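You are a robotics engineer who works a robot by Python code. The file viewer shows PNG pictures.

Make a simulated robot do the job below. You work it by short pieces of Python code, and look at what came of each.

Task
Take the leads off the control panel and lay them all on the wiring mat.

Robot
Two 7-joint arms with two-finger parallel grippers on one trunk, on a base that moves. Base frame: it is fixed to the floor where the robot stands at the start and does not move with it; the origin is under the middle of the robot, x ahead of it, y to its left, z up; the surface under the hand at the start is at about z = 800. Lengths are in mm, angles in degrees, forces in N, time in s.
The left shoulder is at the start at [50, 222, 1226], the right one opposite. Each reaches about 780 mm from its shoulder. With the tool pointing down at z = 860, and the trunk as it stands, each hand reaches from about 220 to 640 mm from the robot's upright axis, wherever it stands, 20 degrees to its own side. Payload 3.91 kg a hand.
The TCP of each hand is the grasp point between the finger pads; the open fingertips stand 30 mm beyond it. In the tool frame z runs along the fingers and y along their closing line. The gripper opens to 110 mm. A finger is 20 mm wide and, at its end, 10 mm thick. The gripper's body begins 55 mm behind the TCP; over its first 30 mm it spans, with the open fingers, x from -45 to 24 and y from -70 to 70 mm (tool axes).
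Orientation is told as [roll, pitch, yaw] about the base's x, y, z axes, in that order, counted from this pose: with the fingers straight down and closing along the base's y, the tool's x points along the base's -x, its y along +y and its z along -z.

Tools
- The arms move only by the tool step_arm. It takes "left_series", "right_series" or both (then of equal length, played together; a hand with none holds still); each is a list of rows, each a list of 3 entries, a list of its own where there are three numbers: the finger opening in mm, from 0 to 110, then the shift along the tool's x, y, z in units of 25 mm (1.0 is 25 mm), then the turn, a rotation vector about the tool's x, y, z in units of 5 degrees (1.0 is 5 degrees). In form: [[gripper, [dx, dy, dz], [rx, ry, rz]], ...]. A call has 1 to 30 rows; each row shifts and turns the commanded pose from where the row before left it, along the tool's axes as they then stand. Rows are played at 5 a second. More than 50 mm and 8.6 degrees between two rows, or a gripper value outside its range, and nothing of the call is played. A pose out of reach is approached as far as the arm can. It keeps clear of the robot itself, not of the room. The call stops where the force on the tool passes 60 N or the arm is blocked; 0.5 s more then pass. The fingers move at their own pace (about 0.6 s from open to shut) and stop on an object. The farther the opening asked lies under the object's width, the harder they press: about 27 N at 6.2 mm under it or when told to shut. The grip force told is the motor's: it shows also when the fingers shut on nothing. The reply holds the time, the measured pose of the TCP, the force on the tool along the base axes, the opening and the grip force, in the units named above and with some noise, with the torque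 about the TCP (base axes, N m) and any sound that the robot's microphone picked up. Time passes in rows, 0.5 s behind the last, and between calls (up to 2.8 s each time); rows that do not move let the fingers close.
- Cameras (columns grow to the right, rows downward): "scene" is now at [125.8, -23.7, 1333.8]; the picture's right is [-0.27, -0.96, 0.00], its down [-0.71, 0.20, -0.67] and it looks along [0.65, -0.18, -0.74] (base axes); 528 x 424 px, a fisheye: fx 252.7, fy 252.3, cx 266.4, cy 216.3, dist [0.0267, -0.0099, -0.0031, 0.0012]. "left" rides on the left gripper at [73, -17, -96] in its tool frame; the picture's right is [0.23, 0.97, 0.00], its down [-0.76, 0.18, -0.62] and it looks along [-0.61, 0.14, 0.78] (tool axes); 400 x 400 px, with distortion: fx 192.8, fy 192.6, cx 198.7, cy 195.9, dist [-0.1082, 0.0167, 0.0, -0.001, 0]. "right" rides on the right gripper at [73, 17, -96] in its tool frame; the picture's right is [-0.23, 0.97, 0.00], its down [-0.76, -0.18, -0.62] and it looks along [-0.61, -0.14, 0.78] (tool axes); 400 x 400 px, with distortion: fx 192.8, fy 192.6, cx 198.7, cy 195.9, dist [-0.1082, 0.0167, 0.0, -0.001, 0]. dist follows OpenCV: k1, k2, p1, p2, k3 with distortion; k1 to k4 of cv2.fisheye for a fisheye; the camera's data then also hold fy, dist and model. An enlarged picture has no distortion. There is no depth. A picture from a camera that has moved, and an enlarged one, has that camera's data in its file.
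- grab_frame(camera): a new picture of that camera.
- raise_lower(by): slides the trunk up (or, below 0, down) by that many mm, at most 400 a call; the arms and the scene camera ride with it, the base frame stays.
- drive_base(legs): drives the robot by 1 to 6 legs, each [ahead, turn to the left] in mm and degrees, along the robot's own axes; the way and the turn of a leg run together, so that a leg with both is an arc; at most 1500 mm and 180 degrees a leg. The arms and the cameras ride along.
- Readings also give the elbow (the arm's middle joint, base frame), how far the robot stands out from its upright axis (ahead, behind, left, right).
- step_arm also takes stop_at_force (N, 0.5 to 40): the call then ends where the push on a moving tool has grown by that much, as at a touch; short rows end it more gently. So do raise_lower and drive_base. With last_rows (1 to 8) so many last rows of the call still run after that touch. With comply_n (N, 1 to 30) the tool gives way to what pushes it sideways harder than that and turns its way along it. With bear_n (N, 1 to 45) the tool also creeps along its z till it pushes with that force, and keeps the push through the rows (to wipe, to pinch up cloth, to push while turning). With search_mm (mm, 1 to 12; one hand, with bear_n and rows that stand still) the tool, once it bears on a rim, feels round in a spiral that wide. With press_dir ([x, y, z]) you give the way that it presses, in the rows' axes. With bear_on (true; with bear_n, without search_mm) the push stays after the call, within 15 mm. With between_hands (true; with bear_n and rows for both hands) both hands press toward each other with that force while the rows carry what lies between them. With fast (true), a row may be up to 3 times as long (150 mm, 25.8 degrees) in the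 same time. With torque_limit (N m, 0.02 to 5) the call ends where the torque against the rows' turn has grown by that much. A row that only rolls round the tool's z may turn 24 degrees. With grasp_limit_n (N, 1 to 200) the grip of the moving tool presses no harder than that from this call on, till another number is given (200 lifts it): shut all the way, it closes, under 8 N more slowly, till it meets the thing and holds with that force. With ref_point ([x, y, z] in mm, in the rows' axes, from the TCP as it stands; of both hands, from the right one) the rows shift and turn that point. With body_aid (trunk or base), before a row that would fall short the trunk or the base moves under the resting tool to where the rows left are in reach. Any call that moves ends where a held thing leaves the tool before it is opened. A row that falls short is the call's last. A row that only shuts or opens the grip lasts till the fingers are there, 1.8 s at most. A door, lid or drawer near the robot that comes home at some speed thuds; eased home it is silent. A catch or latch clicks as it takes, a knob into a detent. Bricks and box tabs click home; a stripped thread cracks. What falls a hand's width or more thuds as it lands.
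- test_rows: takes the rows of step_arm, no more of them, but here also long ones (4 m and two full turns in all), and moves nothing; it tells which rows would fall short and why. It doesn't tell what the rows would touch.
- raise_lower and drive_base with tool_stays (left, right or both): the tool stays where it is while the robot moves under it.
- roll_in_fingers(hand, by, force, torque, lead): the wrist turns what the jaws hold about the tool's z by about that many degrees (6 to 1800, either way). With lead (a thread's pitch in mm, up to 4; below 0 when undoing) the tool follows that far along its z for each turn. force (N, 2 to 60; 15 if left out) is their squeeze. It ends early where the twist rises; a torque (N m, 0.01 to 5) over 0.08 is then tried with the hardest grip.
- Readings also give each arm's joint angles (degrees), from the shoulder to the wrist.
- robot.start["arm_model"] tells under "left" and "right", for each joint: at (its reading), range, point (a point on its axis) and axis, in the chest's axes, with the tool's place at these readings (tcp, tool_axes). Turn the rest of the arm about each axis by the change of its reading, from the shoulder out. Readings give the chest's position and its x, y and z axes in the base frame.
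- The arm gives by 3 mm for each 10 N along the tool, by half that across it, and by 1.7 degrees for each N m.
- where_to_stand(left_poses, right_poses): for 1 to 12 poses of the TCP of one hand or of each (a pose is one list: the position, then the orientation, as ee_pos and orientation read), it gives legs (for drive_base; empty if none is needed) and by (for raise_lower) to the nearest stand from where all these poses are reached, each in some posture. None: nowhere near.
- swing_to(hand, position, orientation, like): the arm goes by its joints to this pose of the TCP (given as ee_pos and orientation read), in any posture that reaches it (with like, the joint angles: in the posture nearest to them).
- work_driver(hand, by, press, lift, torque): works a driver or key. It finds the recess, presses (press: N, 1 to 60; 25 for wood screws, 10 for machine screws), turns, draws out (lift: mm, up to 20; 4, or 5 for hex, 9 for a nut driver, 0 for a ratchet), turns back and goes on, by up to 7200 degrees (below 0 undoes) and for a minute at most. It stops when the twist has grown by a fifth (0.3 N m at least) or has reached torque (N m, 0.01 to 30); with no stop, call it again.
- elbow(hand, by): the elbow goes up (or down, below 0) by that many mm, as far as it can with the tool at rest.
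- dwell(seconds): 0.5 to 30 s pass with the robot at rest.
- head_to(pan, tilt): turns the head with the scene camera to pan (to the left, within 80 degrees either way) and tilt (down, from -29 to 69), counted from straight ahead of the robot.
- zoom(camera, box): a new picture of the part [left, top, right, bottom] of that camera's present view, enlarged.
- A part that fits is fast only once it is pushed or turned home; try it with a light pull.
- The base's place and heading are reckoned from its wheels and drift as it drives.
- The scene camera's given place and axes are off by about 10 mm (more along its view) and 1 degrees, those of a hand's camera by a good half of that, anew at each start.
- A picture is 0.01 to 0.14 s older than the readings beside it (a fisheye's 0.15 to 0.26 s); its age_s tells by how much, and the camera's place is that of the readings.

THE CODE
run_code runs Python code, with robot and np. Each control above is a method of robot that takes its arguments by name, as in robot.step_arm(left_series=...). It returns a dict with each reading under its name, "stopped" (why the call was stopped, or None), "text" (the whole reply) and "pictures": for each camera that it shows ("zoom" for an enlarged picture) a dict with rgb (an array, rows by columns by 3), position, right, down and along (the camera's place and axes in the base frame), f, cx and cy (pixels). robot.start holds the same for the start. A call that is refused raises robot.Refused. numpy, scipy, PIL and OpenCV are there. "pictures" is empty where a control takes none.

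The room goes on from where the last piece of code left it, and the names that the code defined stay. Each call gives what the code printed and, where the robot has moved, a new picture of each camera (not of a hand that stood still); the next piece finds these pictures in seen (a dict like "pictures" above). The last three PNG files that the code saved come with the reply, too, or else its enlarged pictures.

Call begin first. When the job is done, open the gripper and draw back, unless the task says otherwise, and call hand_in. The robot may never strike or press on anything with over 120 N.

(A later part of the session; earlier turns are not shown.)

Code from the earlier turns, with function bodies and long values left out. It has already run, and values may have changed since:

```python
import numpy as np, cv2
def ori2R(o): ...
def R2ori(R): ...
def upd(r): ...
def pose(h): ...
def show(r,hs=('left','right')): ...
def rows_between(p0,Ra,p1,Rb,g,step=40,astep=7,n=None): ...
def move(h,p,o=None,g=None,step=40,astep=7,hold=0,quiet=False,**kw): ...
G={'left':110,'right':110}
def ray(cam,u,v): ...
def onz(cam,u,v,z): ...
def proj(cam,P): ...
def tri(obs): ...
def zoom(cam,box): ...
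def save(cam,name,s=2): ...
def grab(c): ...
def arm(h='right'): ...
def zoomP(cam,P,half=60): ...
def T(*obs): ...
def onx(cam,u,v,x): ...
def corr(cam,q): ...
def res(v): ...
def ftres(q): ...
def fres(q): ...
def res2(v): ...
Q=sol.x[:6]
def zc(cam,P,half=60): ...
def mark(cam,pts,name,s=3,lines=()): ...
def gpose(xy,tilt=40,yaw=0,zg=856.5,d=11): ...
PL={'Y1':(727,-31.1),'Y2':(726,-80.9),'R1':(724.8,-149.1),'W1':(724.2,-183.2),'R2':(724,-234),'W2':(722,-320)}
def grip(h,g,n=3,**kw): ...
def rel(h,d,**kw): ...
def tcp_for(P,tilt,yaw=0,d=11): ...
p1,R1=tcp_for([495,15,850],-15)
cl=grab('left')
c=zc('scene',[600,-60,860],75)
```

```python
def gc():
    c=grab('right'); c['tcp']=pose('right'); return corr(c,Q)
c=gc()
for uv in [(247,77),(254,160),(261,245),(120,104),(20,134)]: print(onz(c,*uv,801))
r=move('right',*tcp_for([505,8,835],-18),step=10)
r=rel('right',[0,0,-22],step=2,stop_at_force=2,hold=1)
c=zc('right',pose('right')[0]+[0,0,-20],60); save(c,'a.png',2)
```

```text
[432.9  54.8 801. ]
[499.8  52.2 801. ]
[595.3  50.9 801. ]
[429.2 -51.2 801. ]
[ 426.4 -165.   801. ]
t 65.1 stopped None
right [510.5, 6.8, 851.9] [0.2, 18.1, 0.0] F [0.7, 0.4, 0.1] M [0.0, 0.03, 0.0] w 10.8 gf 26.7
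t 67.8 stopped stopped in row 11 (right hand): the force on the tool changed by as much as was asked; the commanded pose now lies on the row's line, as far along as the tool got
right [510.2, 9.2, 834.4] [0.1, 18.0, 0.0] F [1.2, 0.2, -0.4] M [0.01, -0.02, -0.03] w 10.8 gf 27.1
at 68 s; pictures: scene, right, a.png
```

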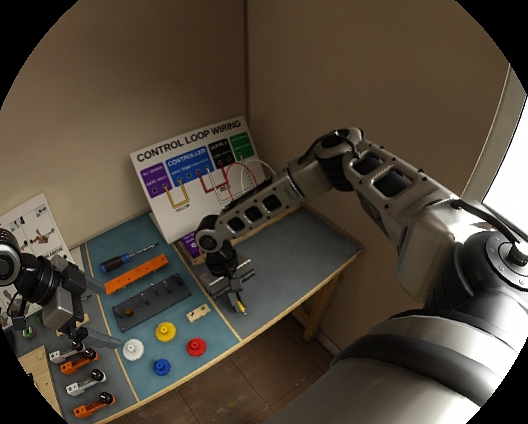

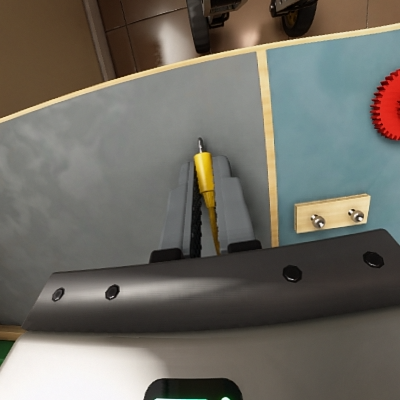

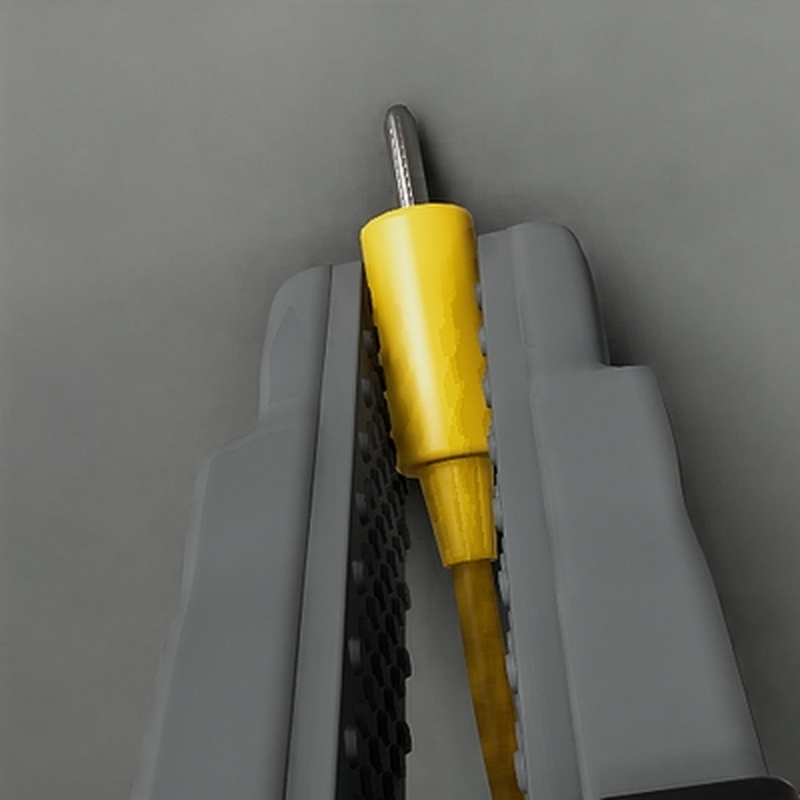

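```python
r=rel('right',[0,0,1])
r=grip('right',16,2); r=grip('right',34,3)
c=zc('right',pose('right')[0]+[0,0,-20],80); save(c,'a.png',2)
r=rel('right',[-25,0,60],step=10)
r=move('right',[500,-40,1020],[0,-10,0],step=20,astep=4,hold=1)
c=zc('scene',[600,-60,860],75); save(c,'b.png',2)
```

```text
t 68.2 stopped None
right [510.2, 9.6, 835.1] [0.1, 18.0, 0.0] F [-0.1, -0.4, -0.3] M [0.0, -0.01, -0.01] w 10.8 gf 27.4
t 69.0 stopped None
right [510.3, 9.6, 835.2] [0.1, 18.0, 0.0] F [0.4, 0.2, -0.1] M [0.01, -0.02, -0.01] w 15.6 gf 0.0
t 70.1 stopped None
right [510.3, 9.6, 835.2] [0.1, 18.0, 0.0] F [0.4, -0.6, -0.4] M [0.0, 0.01, -0.02] w 33.7 gf 0.1
t 71.9 stopped None
right [486.4, 9.2, 894.9] [0.0, 18.0, 0.1] F [0.6, -0.1, 0.1] M [0.01, -0.03, -0.03] w 33.7 gf 0.1
t 73.9 stopped None
right [500.5, -41.6, 1020.4] [0.1, -9.8, 0.2] F [0.3, -0.3, -0.1] M [0.02, -0.03, 0.0] w 33.7 gf 0.0
at 74 s; pictures: scene, right, a.png, b.png
```

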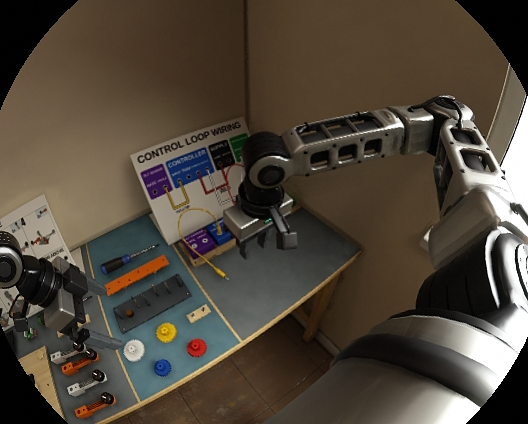

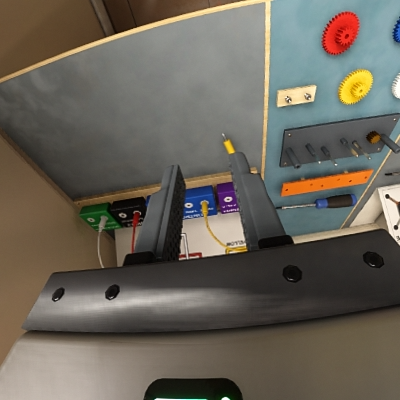

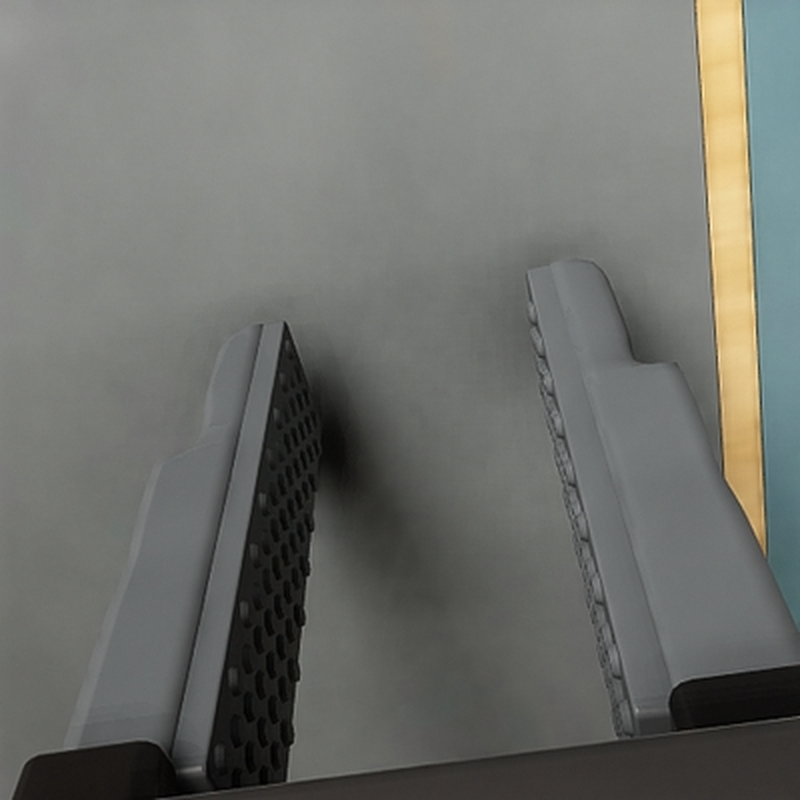

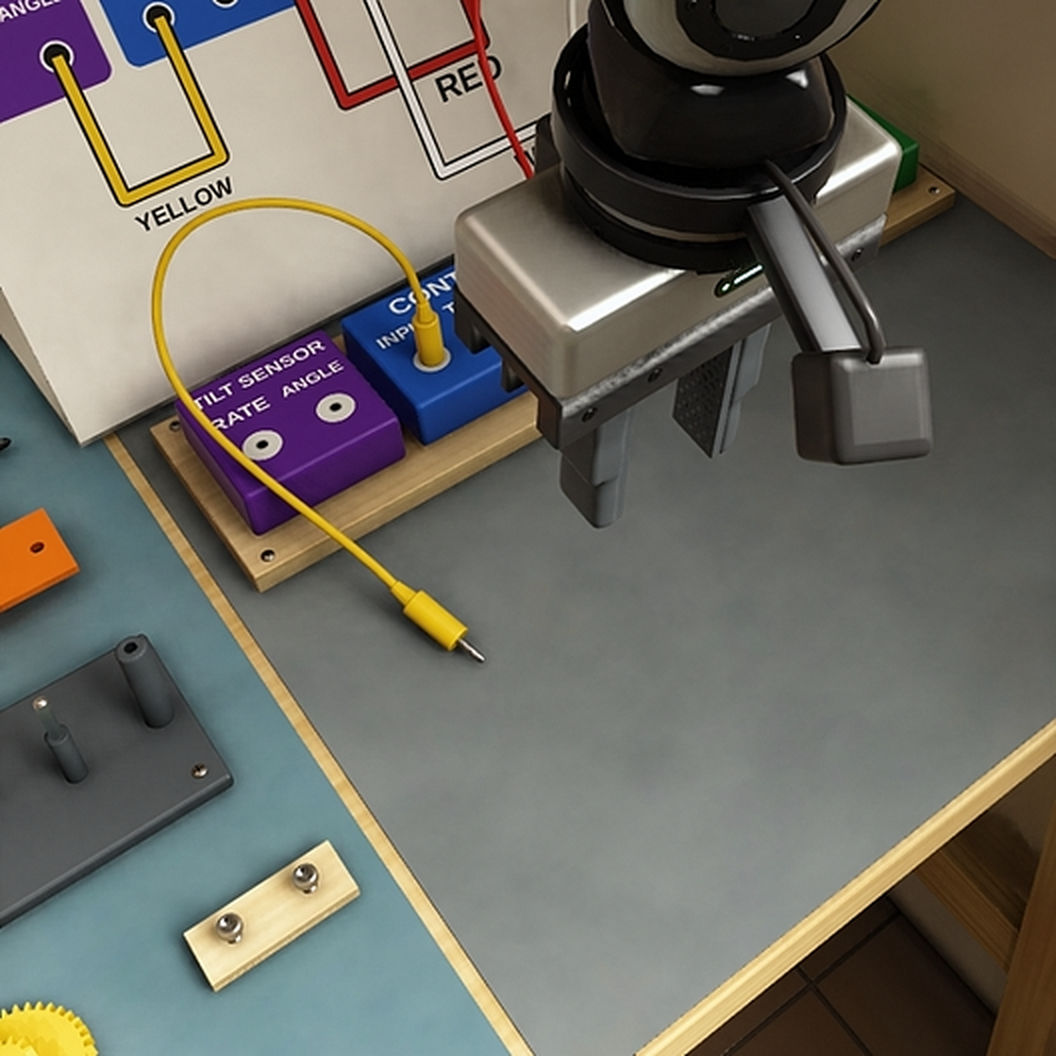

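```python
p,R=gpose(PL['Y2'])
r=move('right',[620,-81,960],R,g=30,step=20,astep=4)
r=move('right',p-50*R[:,2],R,g=30,step=12,hold=2); arm()
c=zc('right',[*PL['Y2'],855],110); mark(c,[[*PL['Y2'],838],[*PL['Y2'],874]],'a.png',2)
cl=grab('left'); cl=zoomP('left',[690,-30,880],70); save(cl,'b.png',2)
```

```text
t 76.0 stopped None
right [621.0, -80.9, 960.2] [-0.2, -39.9, 0.3] F [-0.2, -0.1, -0.3] M [0.0, -0.02, -0.01] w 29.4 gf 0.0
t 77.8 stopped None
right [681.0, -80.2, 910.0] [0.5, -40.2, -0.5] F [-1.2, 0.3, 0.1] M [0.02, 0.02, -0.02] w 29.4 gf 0.1
 joints [84.3, 51.5, -115.3, 95.2, 37.6, -38.7, 74.9] elbow [366.2, -239.0, 1200.5] chest [136.0, 215.9, 1225.2] out [585.0, 293.0, 463.0, 515.0]
at 78 s; pictures: scene, right, a.png, b.png
```

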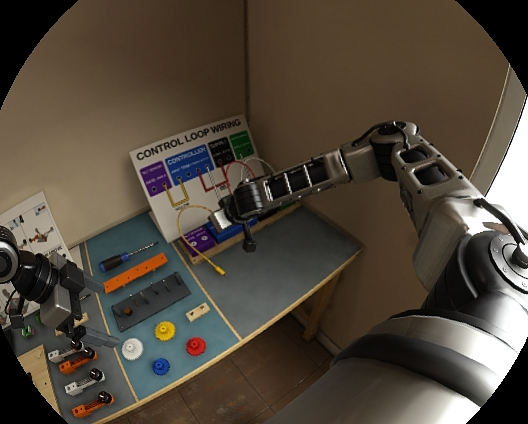

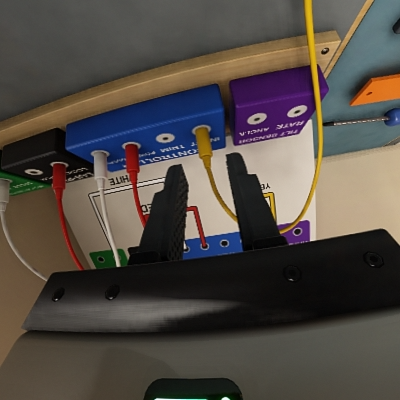

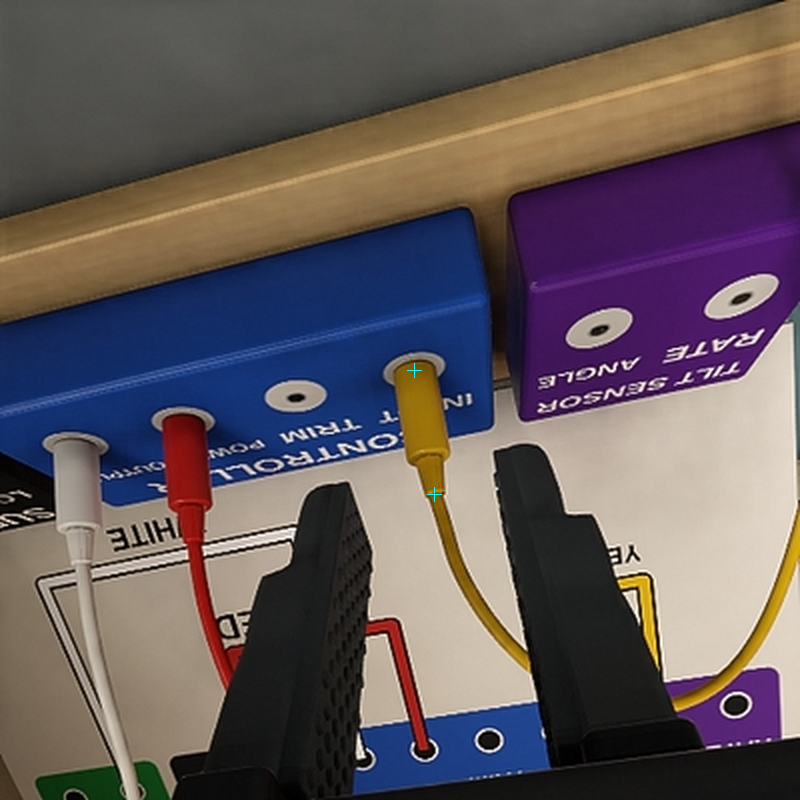

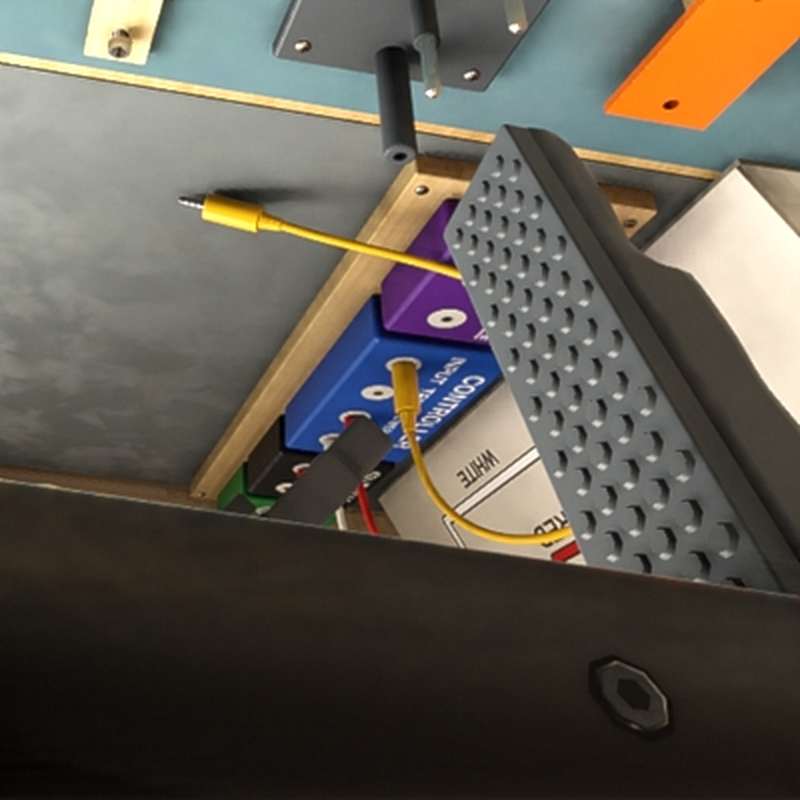

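```python
def goin(name,g=30,tilt=40,yaw=0,dy=0):
    p,R=gpose(PL[name],tilt,yaw); p=p+[0,dy,0]
    r=move('right',p-22*R[:,2],R,g=g,step=10,hold=1,quiet=True)
    r=move('right',p,R,g=g,step=4,hold=2,stop_at_force=4)
    return r
def pull():
    r=grip('right',0,4)
    if not 8<r['right_gripper_width']<14: print('bad grip'); return False
    p,R=pose('right')
    r=move('right',p+[0,0,18],R,step=2,hold=1,stop_at_force=25)
    if r['stopped']: return False
    r=move('right',p+[0,0,36],R,step=6,hold=1)
    return True
r=goin('Y2')
if not r['stopped']:
    p,R=gpose(PL['Y2'])
    if np.linalg.norm(pose('right')[0]-p)>1.2: move('right',p,R,hold=2)
    print(pull())
c=zc('right',[*PL['Y2'],875],70); save(c,'a.png',2)
```

```text
t 80.6 stopped None
right [712.7, -80.6, 871.2] [-0.1, -39.8, 0.3] F [-0.4, -0.6, 0.7] M [-0.02, 0.04, 0.0] w 29.4 gf 0.0
t 81.8 stopped None
right [714.4, -81.3, 870.9] [-0.4, -39.9, 0.3] F [0.5, -3.0, 0.4] M [-0.09, -0.02, -0.02] w 10.7 gf 26.8
t 84.1 stopped None
right [713.8, -80.1, 889.7] [-0.1, -39.9, 0.3] F [0.9, 0.3, -0.3] M [0.01, 0.0, 0.02] w 10.8 gf 26.4
heard pop
t 85.0 stopped None
right [712.4, -80.9, 905.8] [-0.7, -40.2, 0.6] F [0.7, -0.5, 0.6] M [0.01, 0.0, 0.01] w 10.8 gf 27.9
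True
at 85 s; pictures: scene, right, a.png
```

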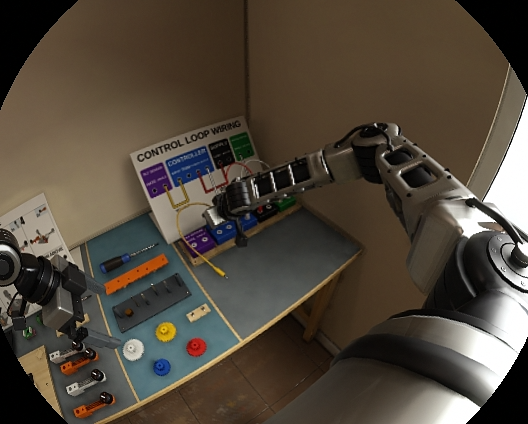

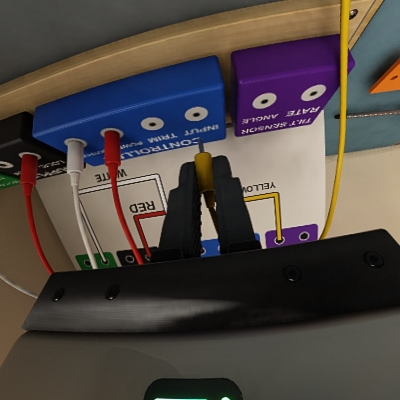

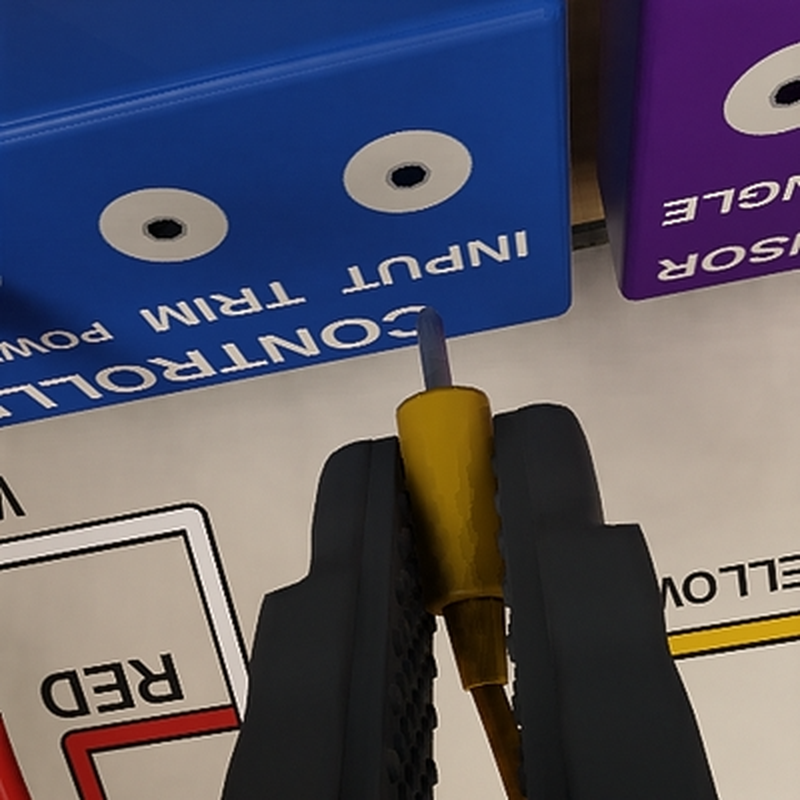

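```python
r=move('right',*tcp_for([630,-100,900],25),step=12,astep=3,hold=1)
c=zc('scene',[600,-60,860],75); save(c,'a.png',2)
r=move('right',*tcp_for([530,-115,865],-5),step=12,astep=3,hold=1); arm()
c=zc('scene',[580,-60,840],75); save(c,'b.png',2)
cl=zoomP('left',[590,-30,830],90); save(cl,'c.png',2)
```

```text
t 87.1 stopped None
right [623.7, -99.2, 917.3] [0.0, -25.0, 0.1] F [0.3, 0.2, 0.1] M [0.0, -0.02, -0.01] w 10.8 gf 26.6
t 91.0 stopped None
right [531.1, -115.3, 883.9] [0.2, 5.1, 0.0] F [0.1, 0.4, 0.2] M [0.02, -0.06, 0.0] w 10.8 gf 27.0
 joints [91.7, 56.9, -121.8, 97.8, 90.3, -63.6, 37.3] elbow [341.4, -258.0, 1220.7] chest [135.7, 215.3, 1225.6] out [477.0, 293.0, 463.0, 533.0]
at 91 s; pictures: scene, right, a.png, b.png, c.png
```

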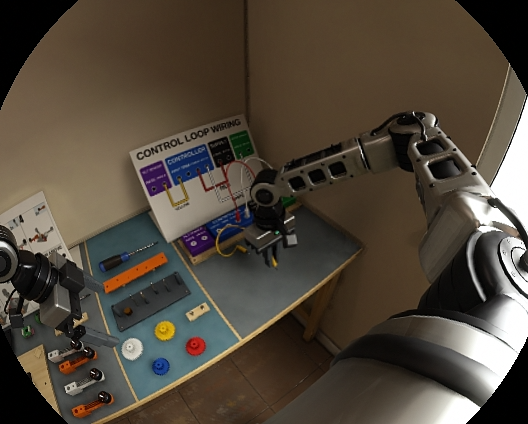

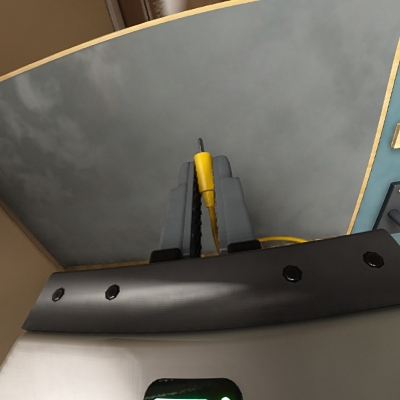

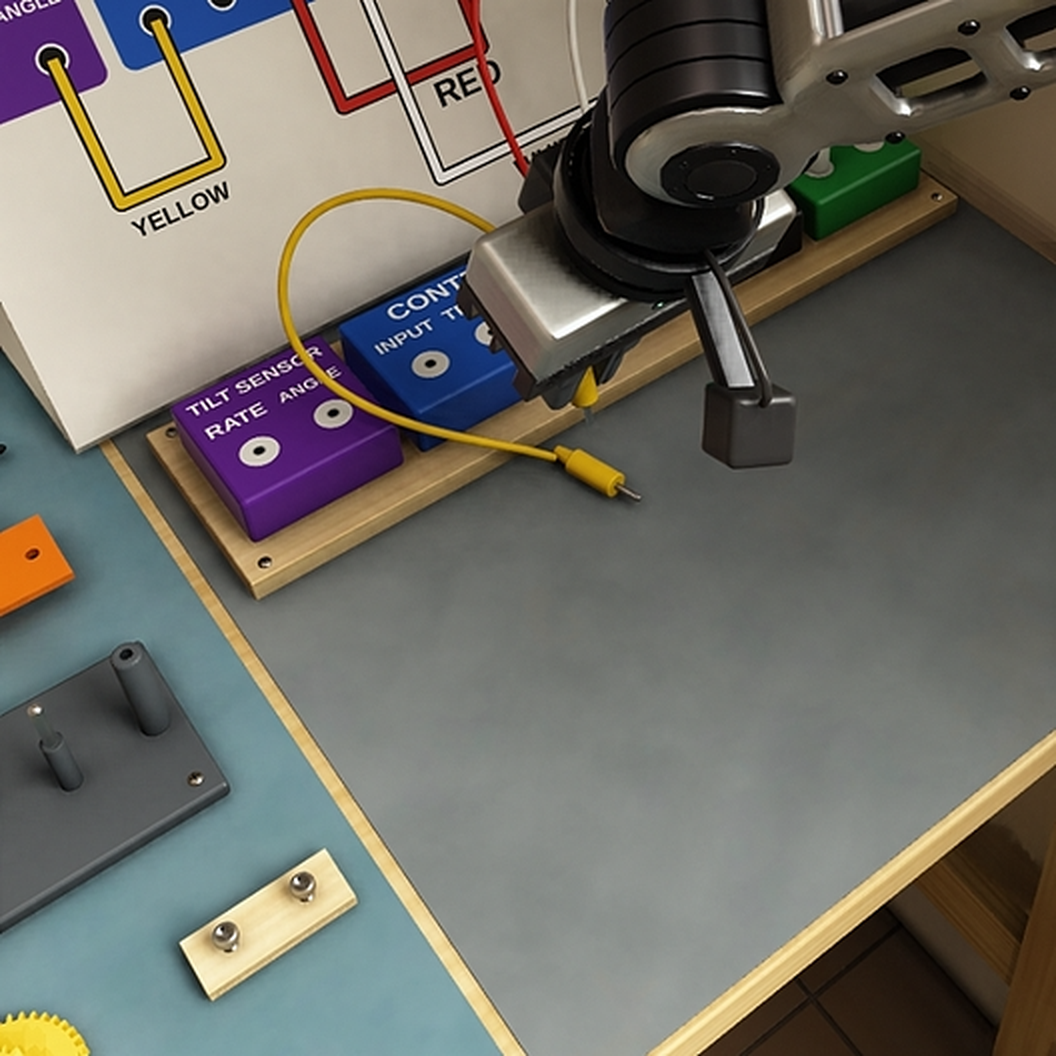

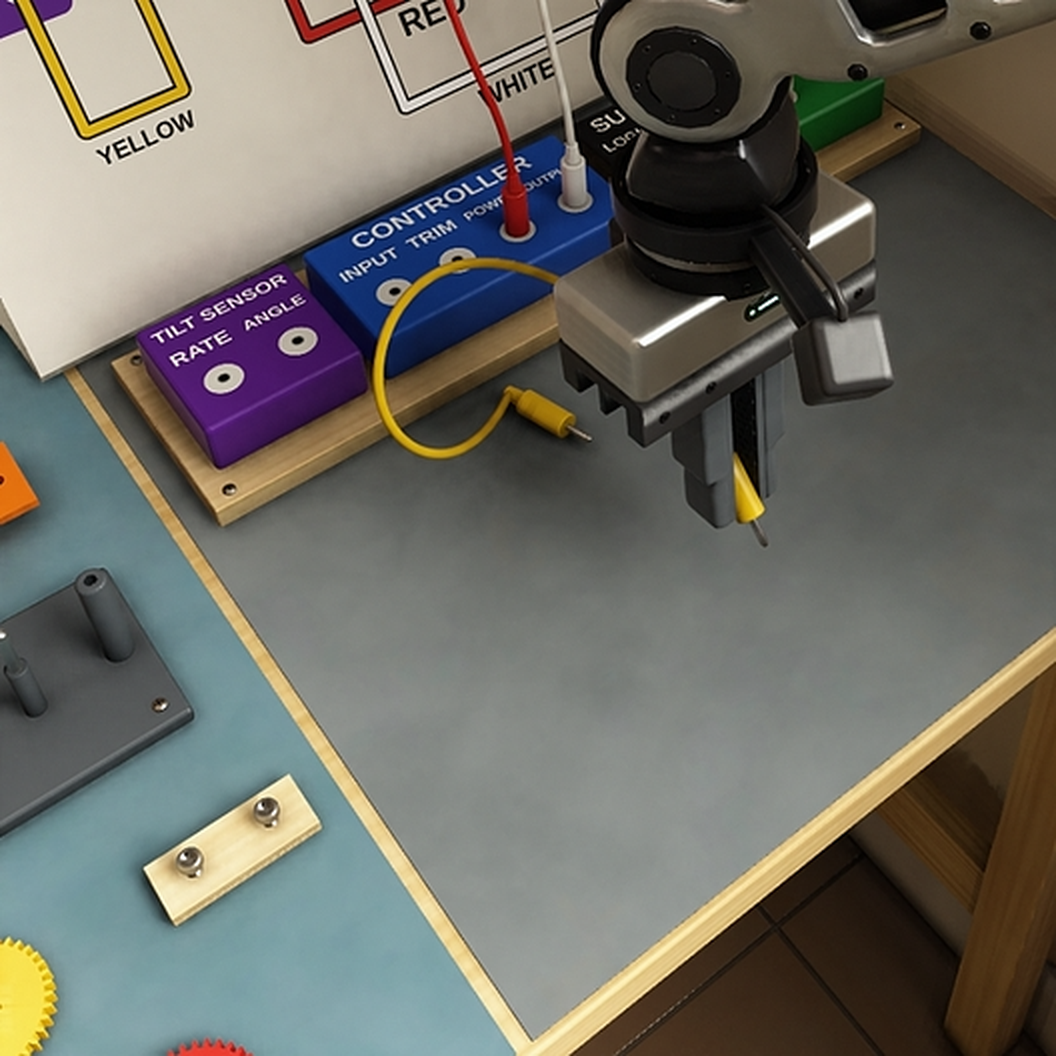

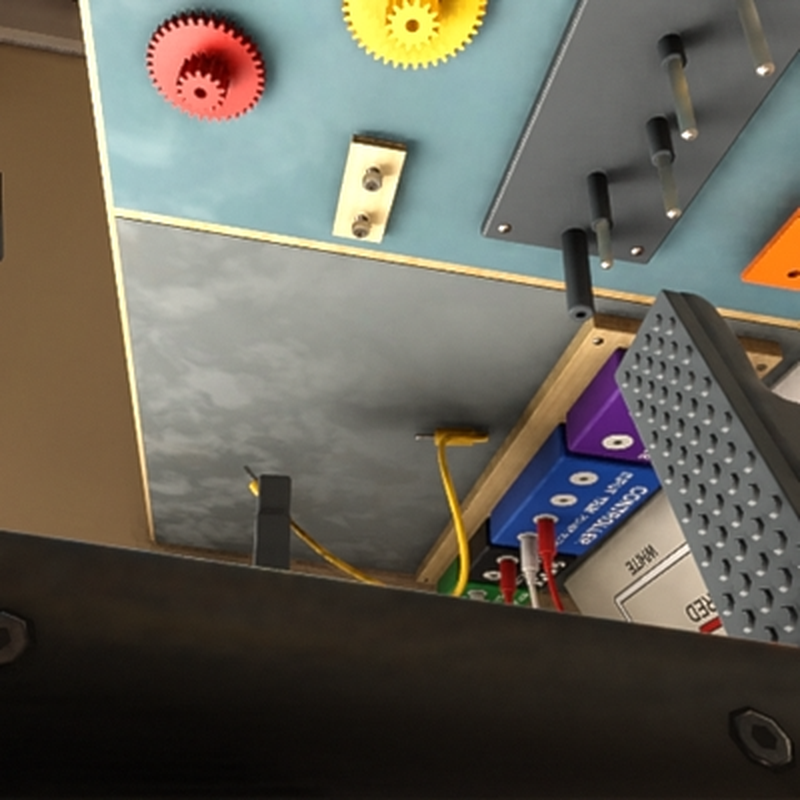

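```python
r=move('right',*tcp_for([490,-170,840],-18,35),step=12,astep=3,hold=2); arm()
c=zc('scene',[570,-100,830],80); save(c,'b.png',2)
cl=zoomP('left',[590,-60,840],70); save(cl,'c.png',2)
```

```text
t 94.3 stopped None
right [493.6, -164.9, 858.1] [-0.2, 18.3, 34.6] F [0.6, -0.1, 0.2] M [0.02, 0.0, 0.01] w 10.7 gf 27.3
 joints [88.2, 56.1, -124.5, 94.0, 86.4, -72.5, 2.1] elbow [345.6, -254.9, 1209.8] chest [135.2, 214.5, 1226.0] out [476.0, 293.0, 463.0, 531.0]
at 95 s; pictures: scene, right, b.png, c.png
```

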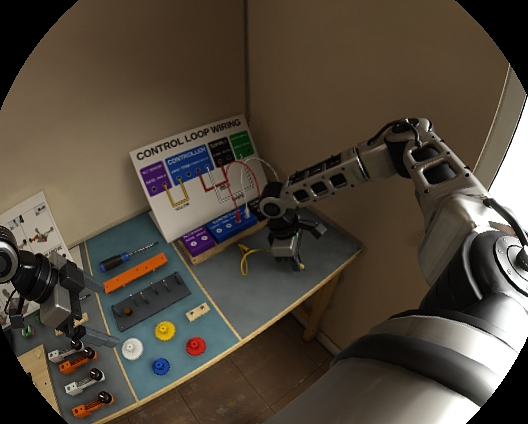

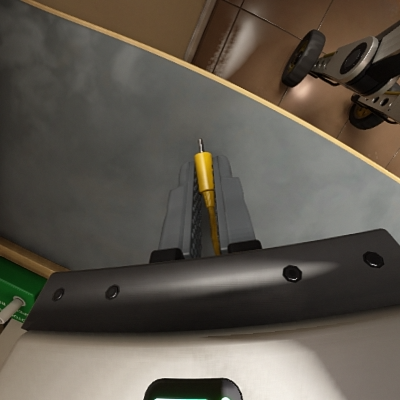

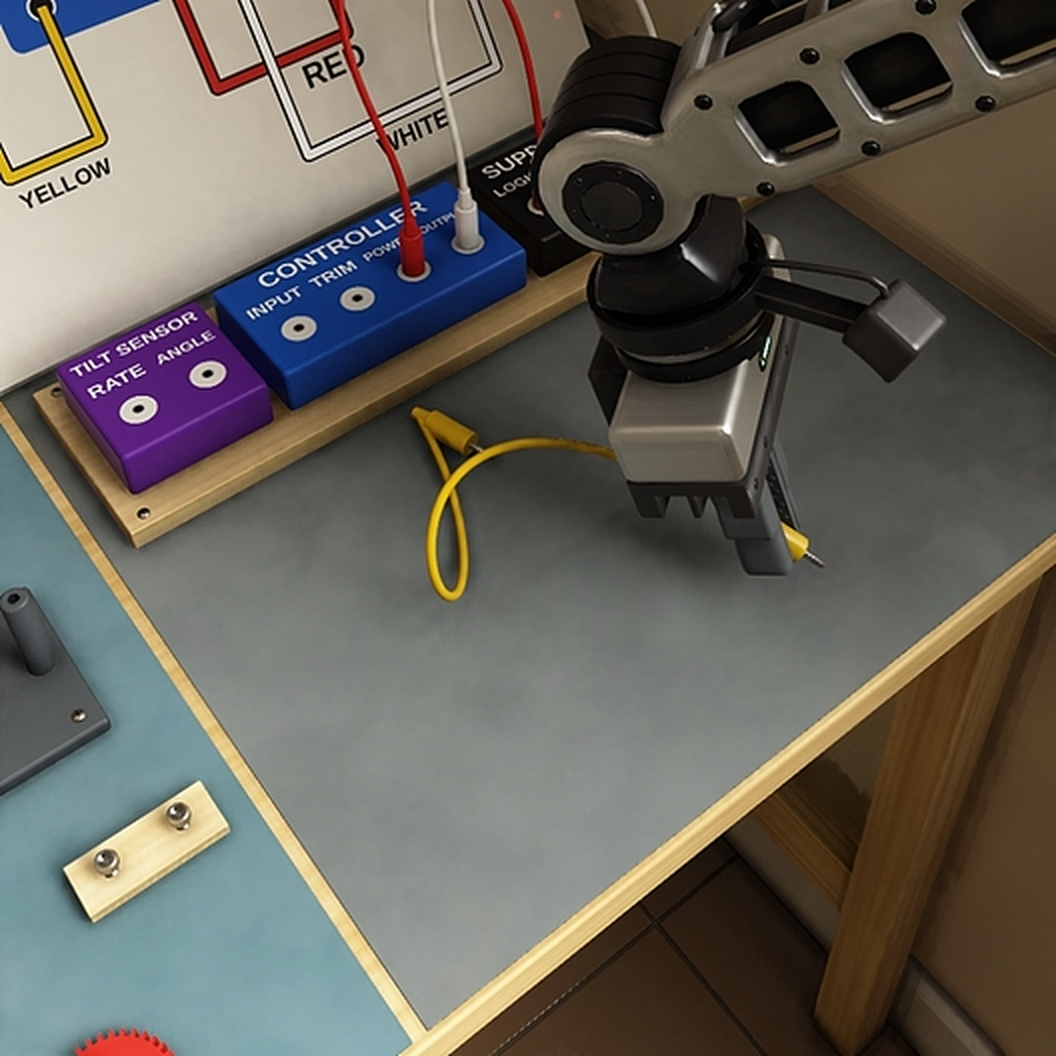

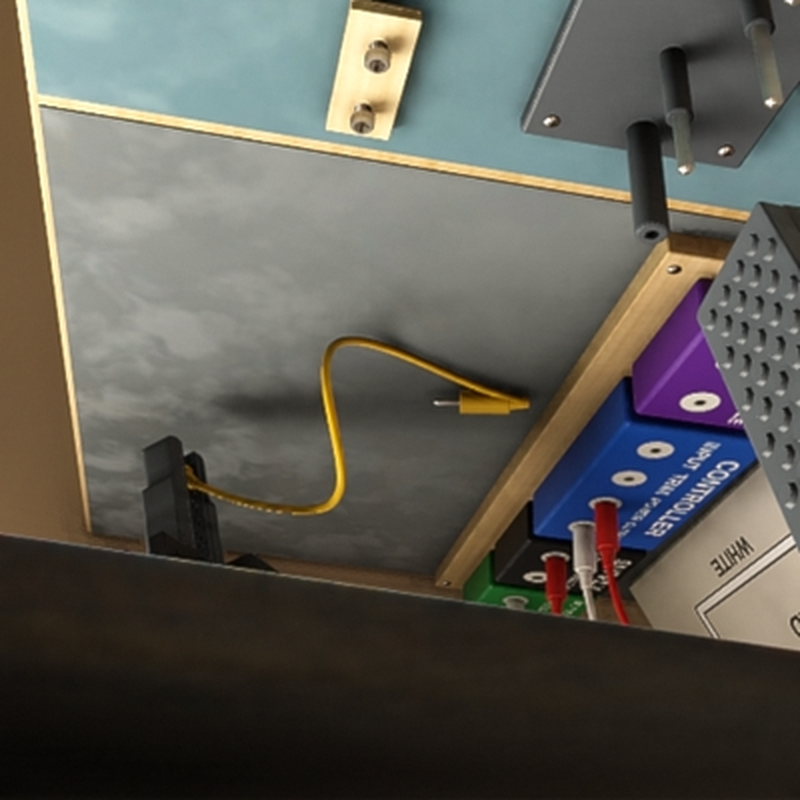

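```python
def setdown(x,y,tilt=-18,yaw=0,g=34):
    p,R=tcp_for([x,y,830],tilt,yaw)
    r=move('right',p,R,step=10,astep=3,hold=1,quiet=True)
    r=move('right',[p[0],p[1],834.5],R,step=2,stop_at_force=2.5,hold=1)
    grip('right',16,2); grip('right',g,3)
    return rel('right',[0,0,50],step=8)
setdown(492,-150,-18,35)
r=move('right',[480,-200,1030],[0,-5,0],step=20,astep=4,hold=2)
c=zc('scene',[570,-100,830],80); save(c,'b.png',2)
cl=zoomP('left',[590,-60,840],70); save(cl,'c.png',2)
```

```text
t 98.0 stopped stopped in row 9 (right hand): the force on the tool changed by as much as was asked; the commanded pose now lies on the row's line, as far along as the tool got
right [496.9, -147.0, 834.9] [0.4, 18.0, 35.2] F [-0.1, 1.1, 1.7] M [-0.01, 0.02, -0.01] w 10.7 gf 27.0
t 98.7 stopped None
right [496.8, -147.1, 834.9] [0.4, 18.0, 35.2] F [0.2, 0.5, -0.2] M [-0.02, 0.0, -0.03] w 15.4 gf 0.1
t 99.8 stopped None
right [496.8, -147.1, 834.9] [0.4, 18.0, 35.2] F [0.5, 0.3, 0.4] M [0.01, 0.0, -0.01] w 33.3 gf 0.0
t 101.7 stopped None
right [497.4, -148.0, 885.7] [0.4, 17.9, 35.3] F [0.6, 0.2, -0.4] M [0.04, 0.01, 0.0] w 33.3 gf 0.0
t 104.5 stopped None
right [480.2, -200.2, 1028.6] [0.1, -5.1, 0.0] F [-0.3, 0.2, -0.2] M [-0.01, 0.04, -0.03] w 33.3 gf 0.0
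at 104 s; pictures: scene, right, b.png, c.png
```

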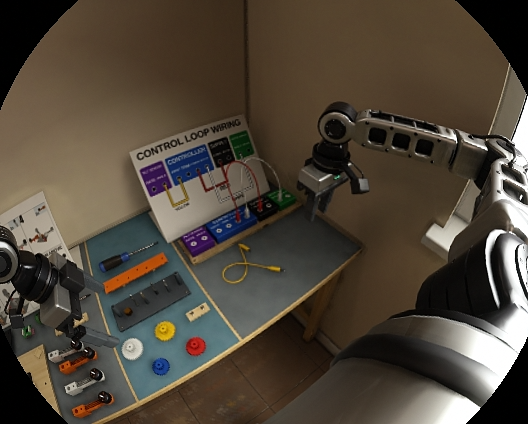

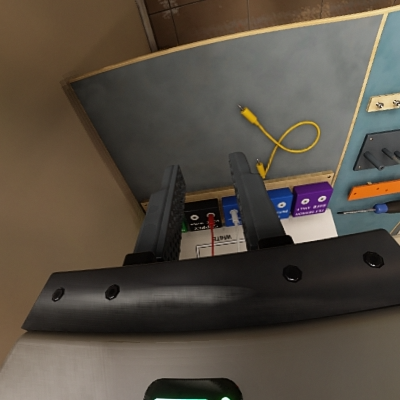

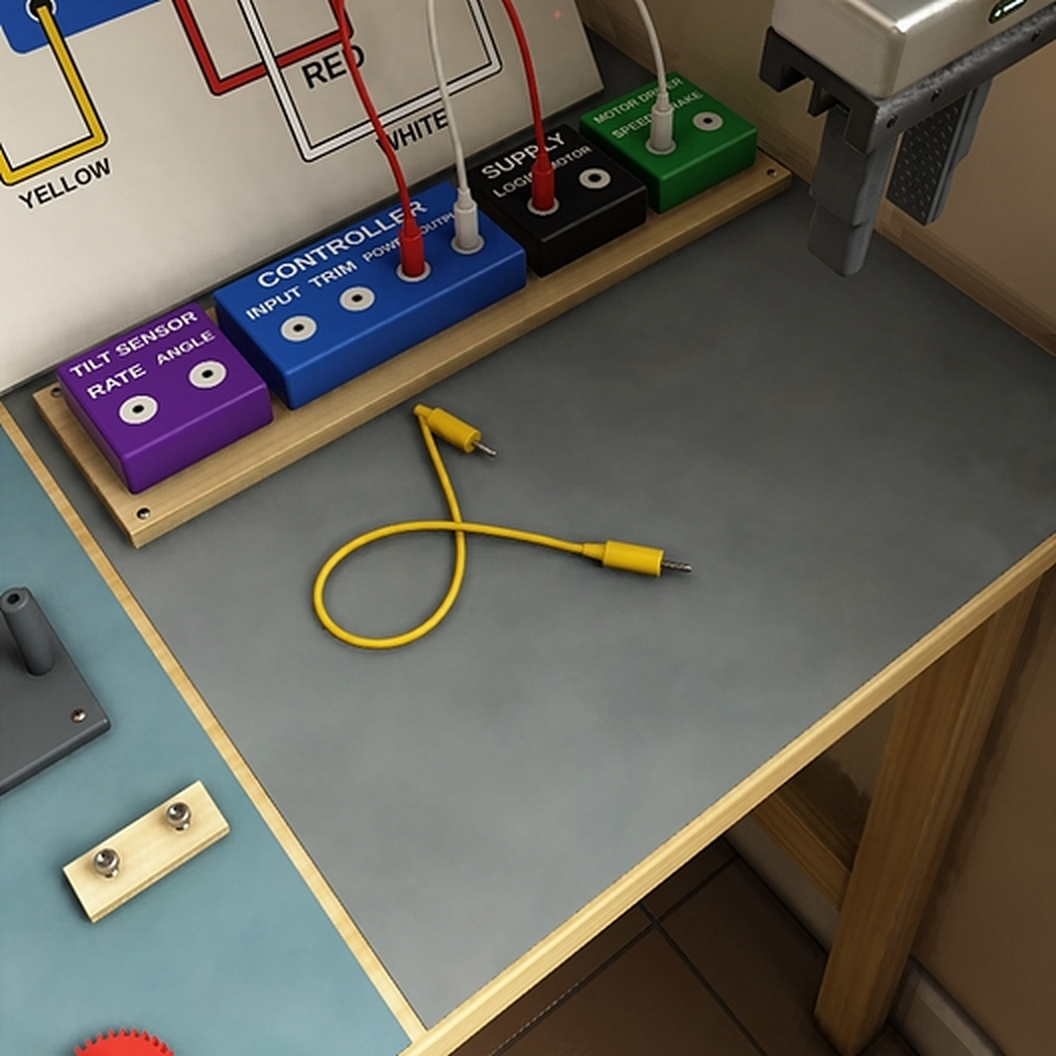

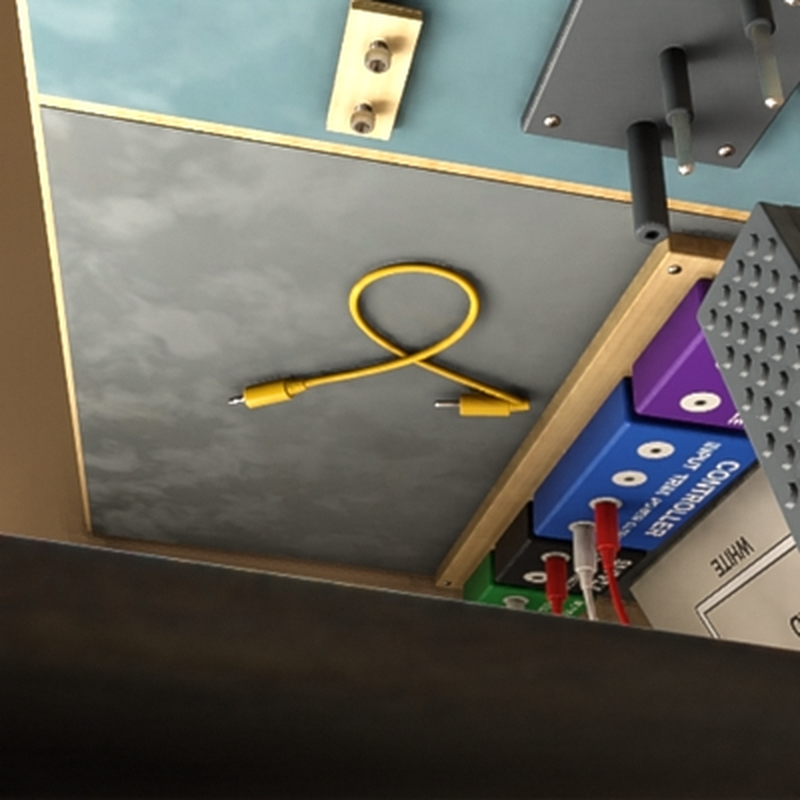

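```python
r=move('right',[570,-200,1030],[0,-35,0],g=100,step=20,astep=4,hold=2); arm()
c1=zc('right',[724,-220,980],75); save(c1,'a.png',3)
r=move('right',[600,-120,1040],[0,-35,-30],g=100,step=20,astep=4,hold=2); arm()
c2=zc('right',[724,-220,980],75); save(c2,'b.png',3)
```

```text
t 106.5 stopped None
right [570.7, -198.9, 1030.6] [-0.3, -34.6, 0.2] F [-0.5, -0.3, 0.1] M [0.0, -0.02, -0.02] w 99.7 gf 0.1
 joints [99.6, 87.0, -107.7, 115.7, 68.2, -52.2, 33.6] elbow [196.5, -306.6, 1228.6] chest [135.1, 214.5, 1226.0] out [480.0, 293.0, 463.0, 579.0]
t 108.6 stopped None
right [599.4, -120.5, 1039.5] [0.4, -35.1, -30.5] F [-0.1, 0.8, -0.2] M [0.0, -0.02, 0.02] w 99.7 gf 0.0
 joints [96.8, 64.3, -104.1, 118.2, 53.4, -77.9, 87.9] elbow [309.3, -274.1, 1238.2] chest [135.1, 214.4, 1226.0] out [528.0, 293.0, 463.0, 548.0]
at 109 s; pictures: scene, right, a.png, b.png
```

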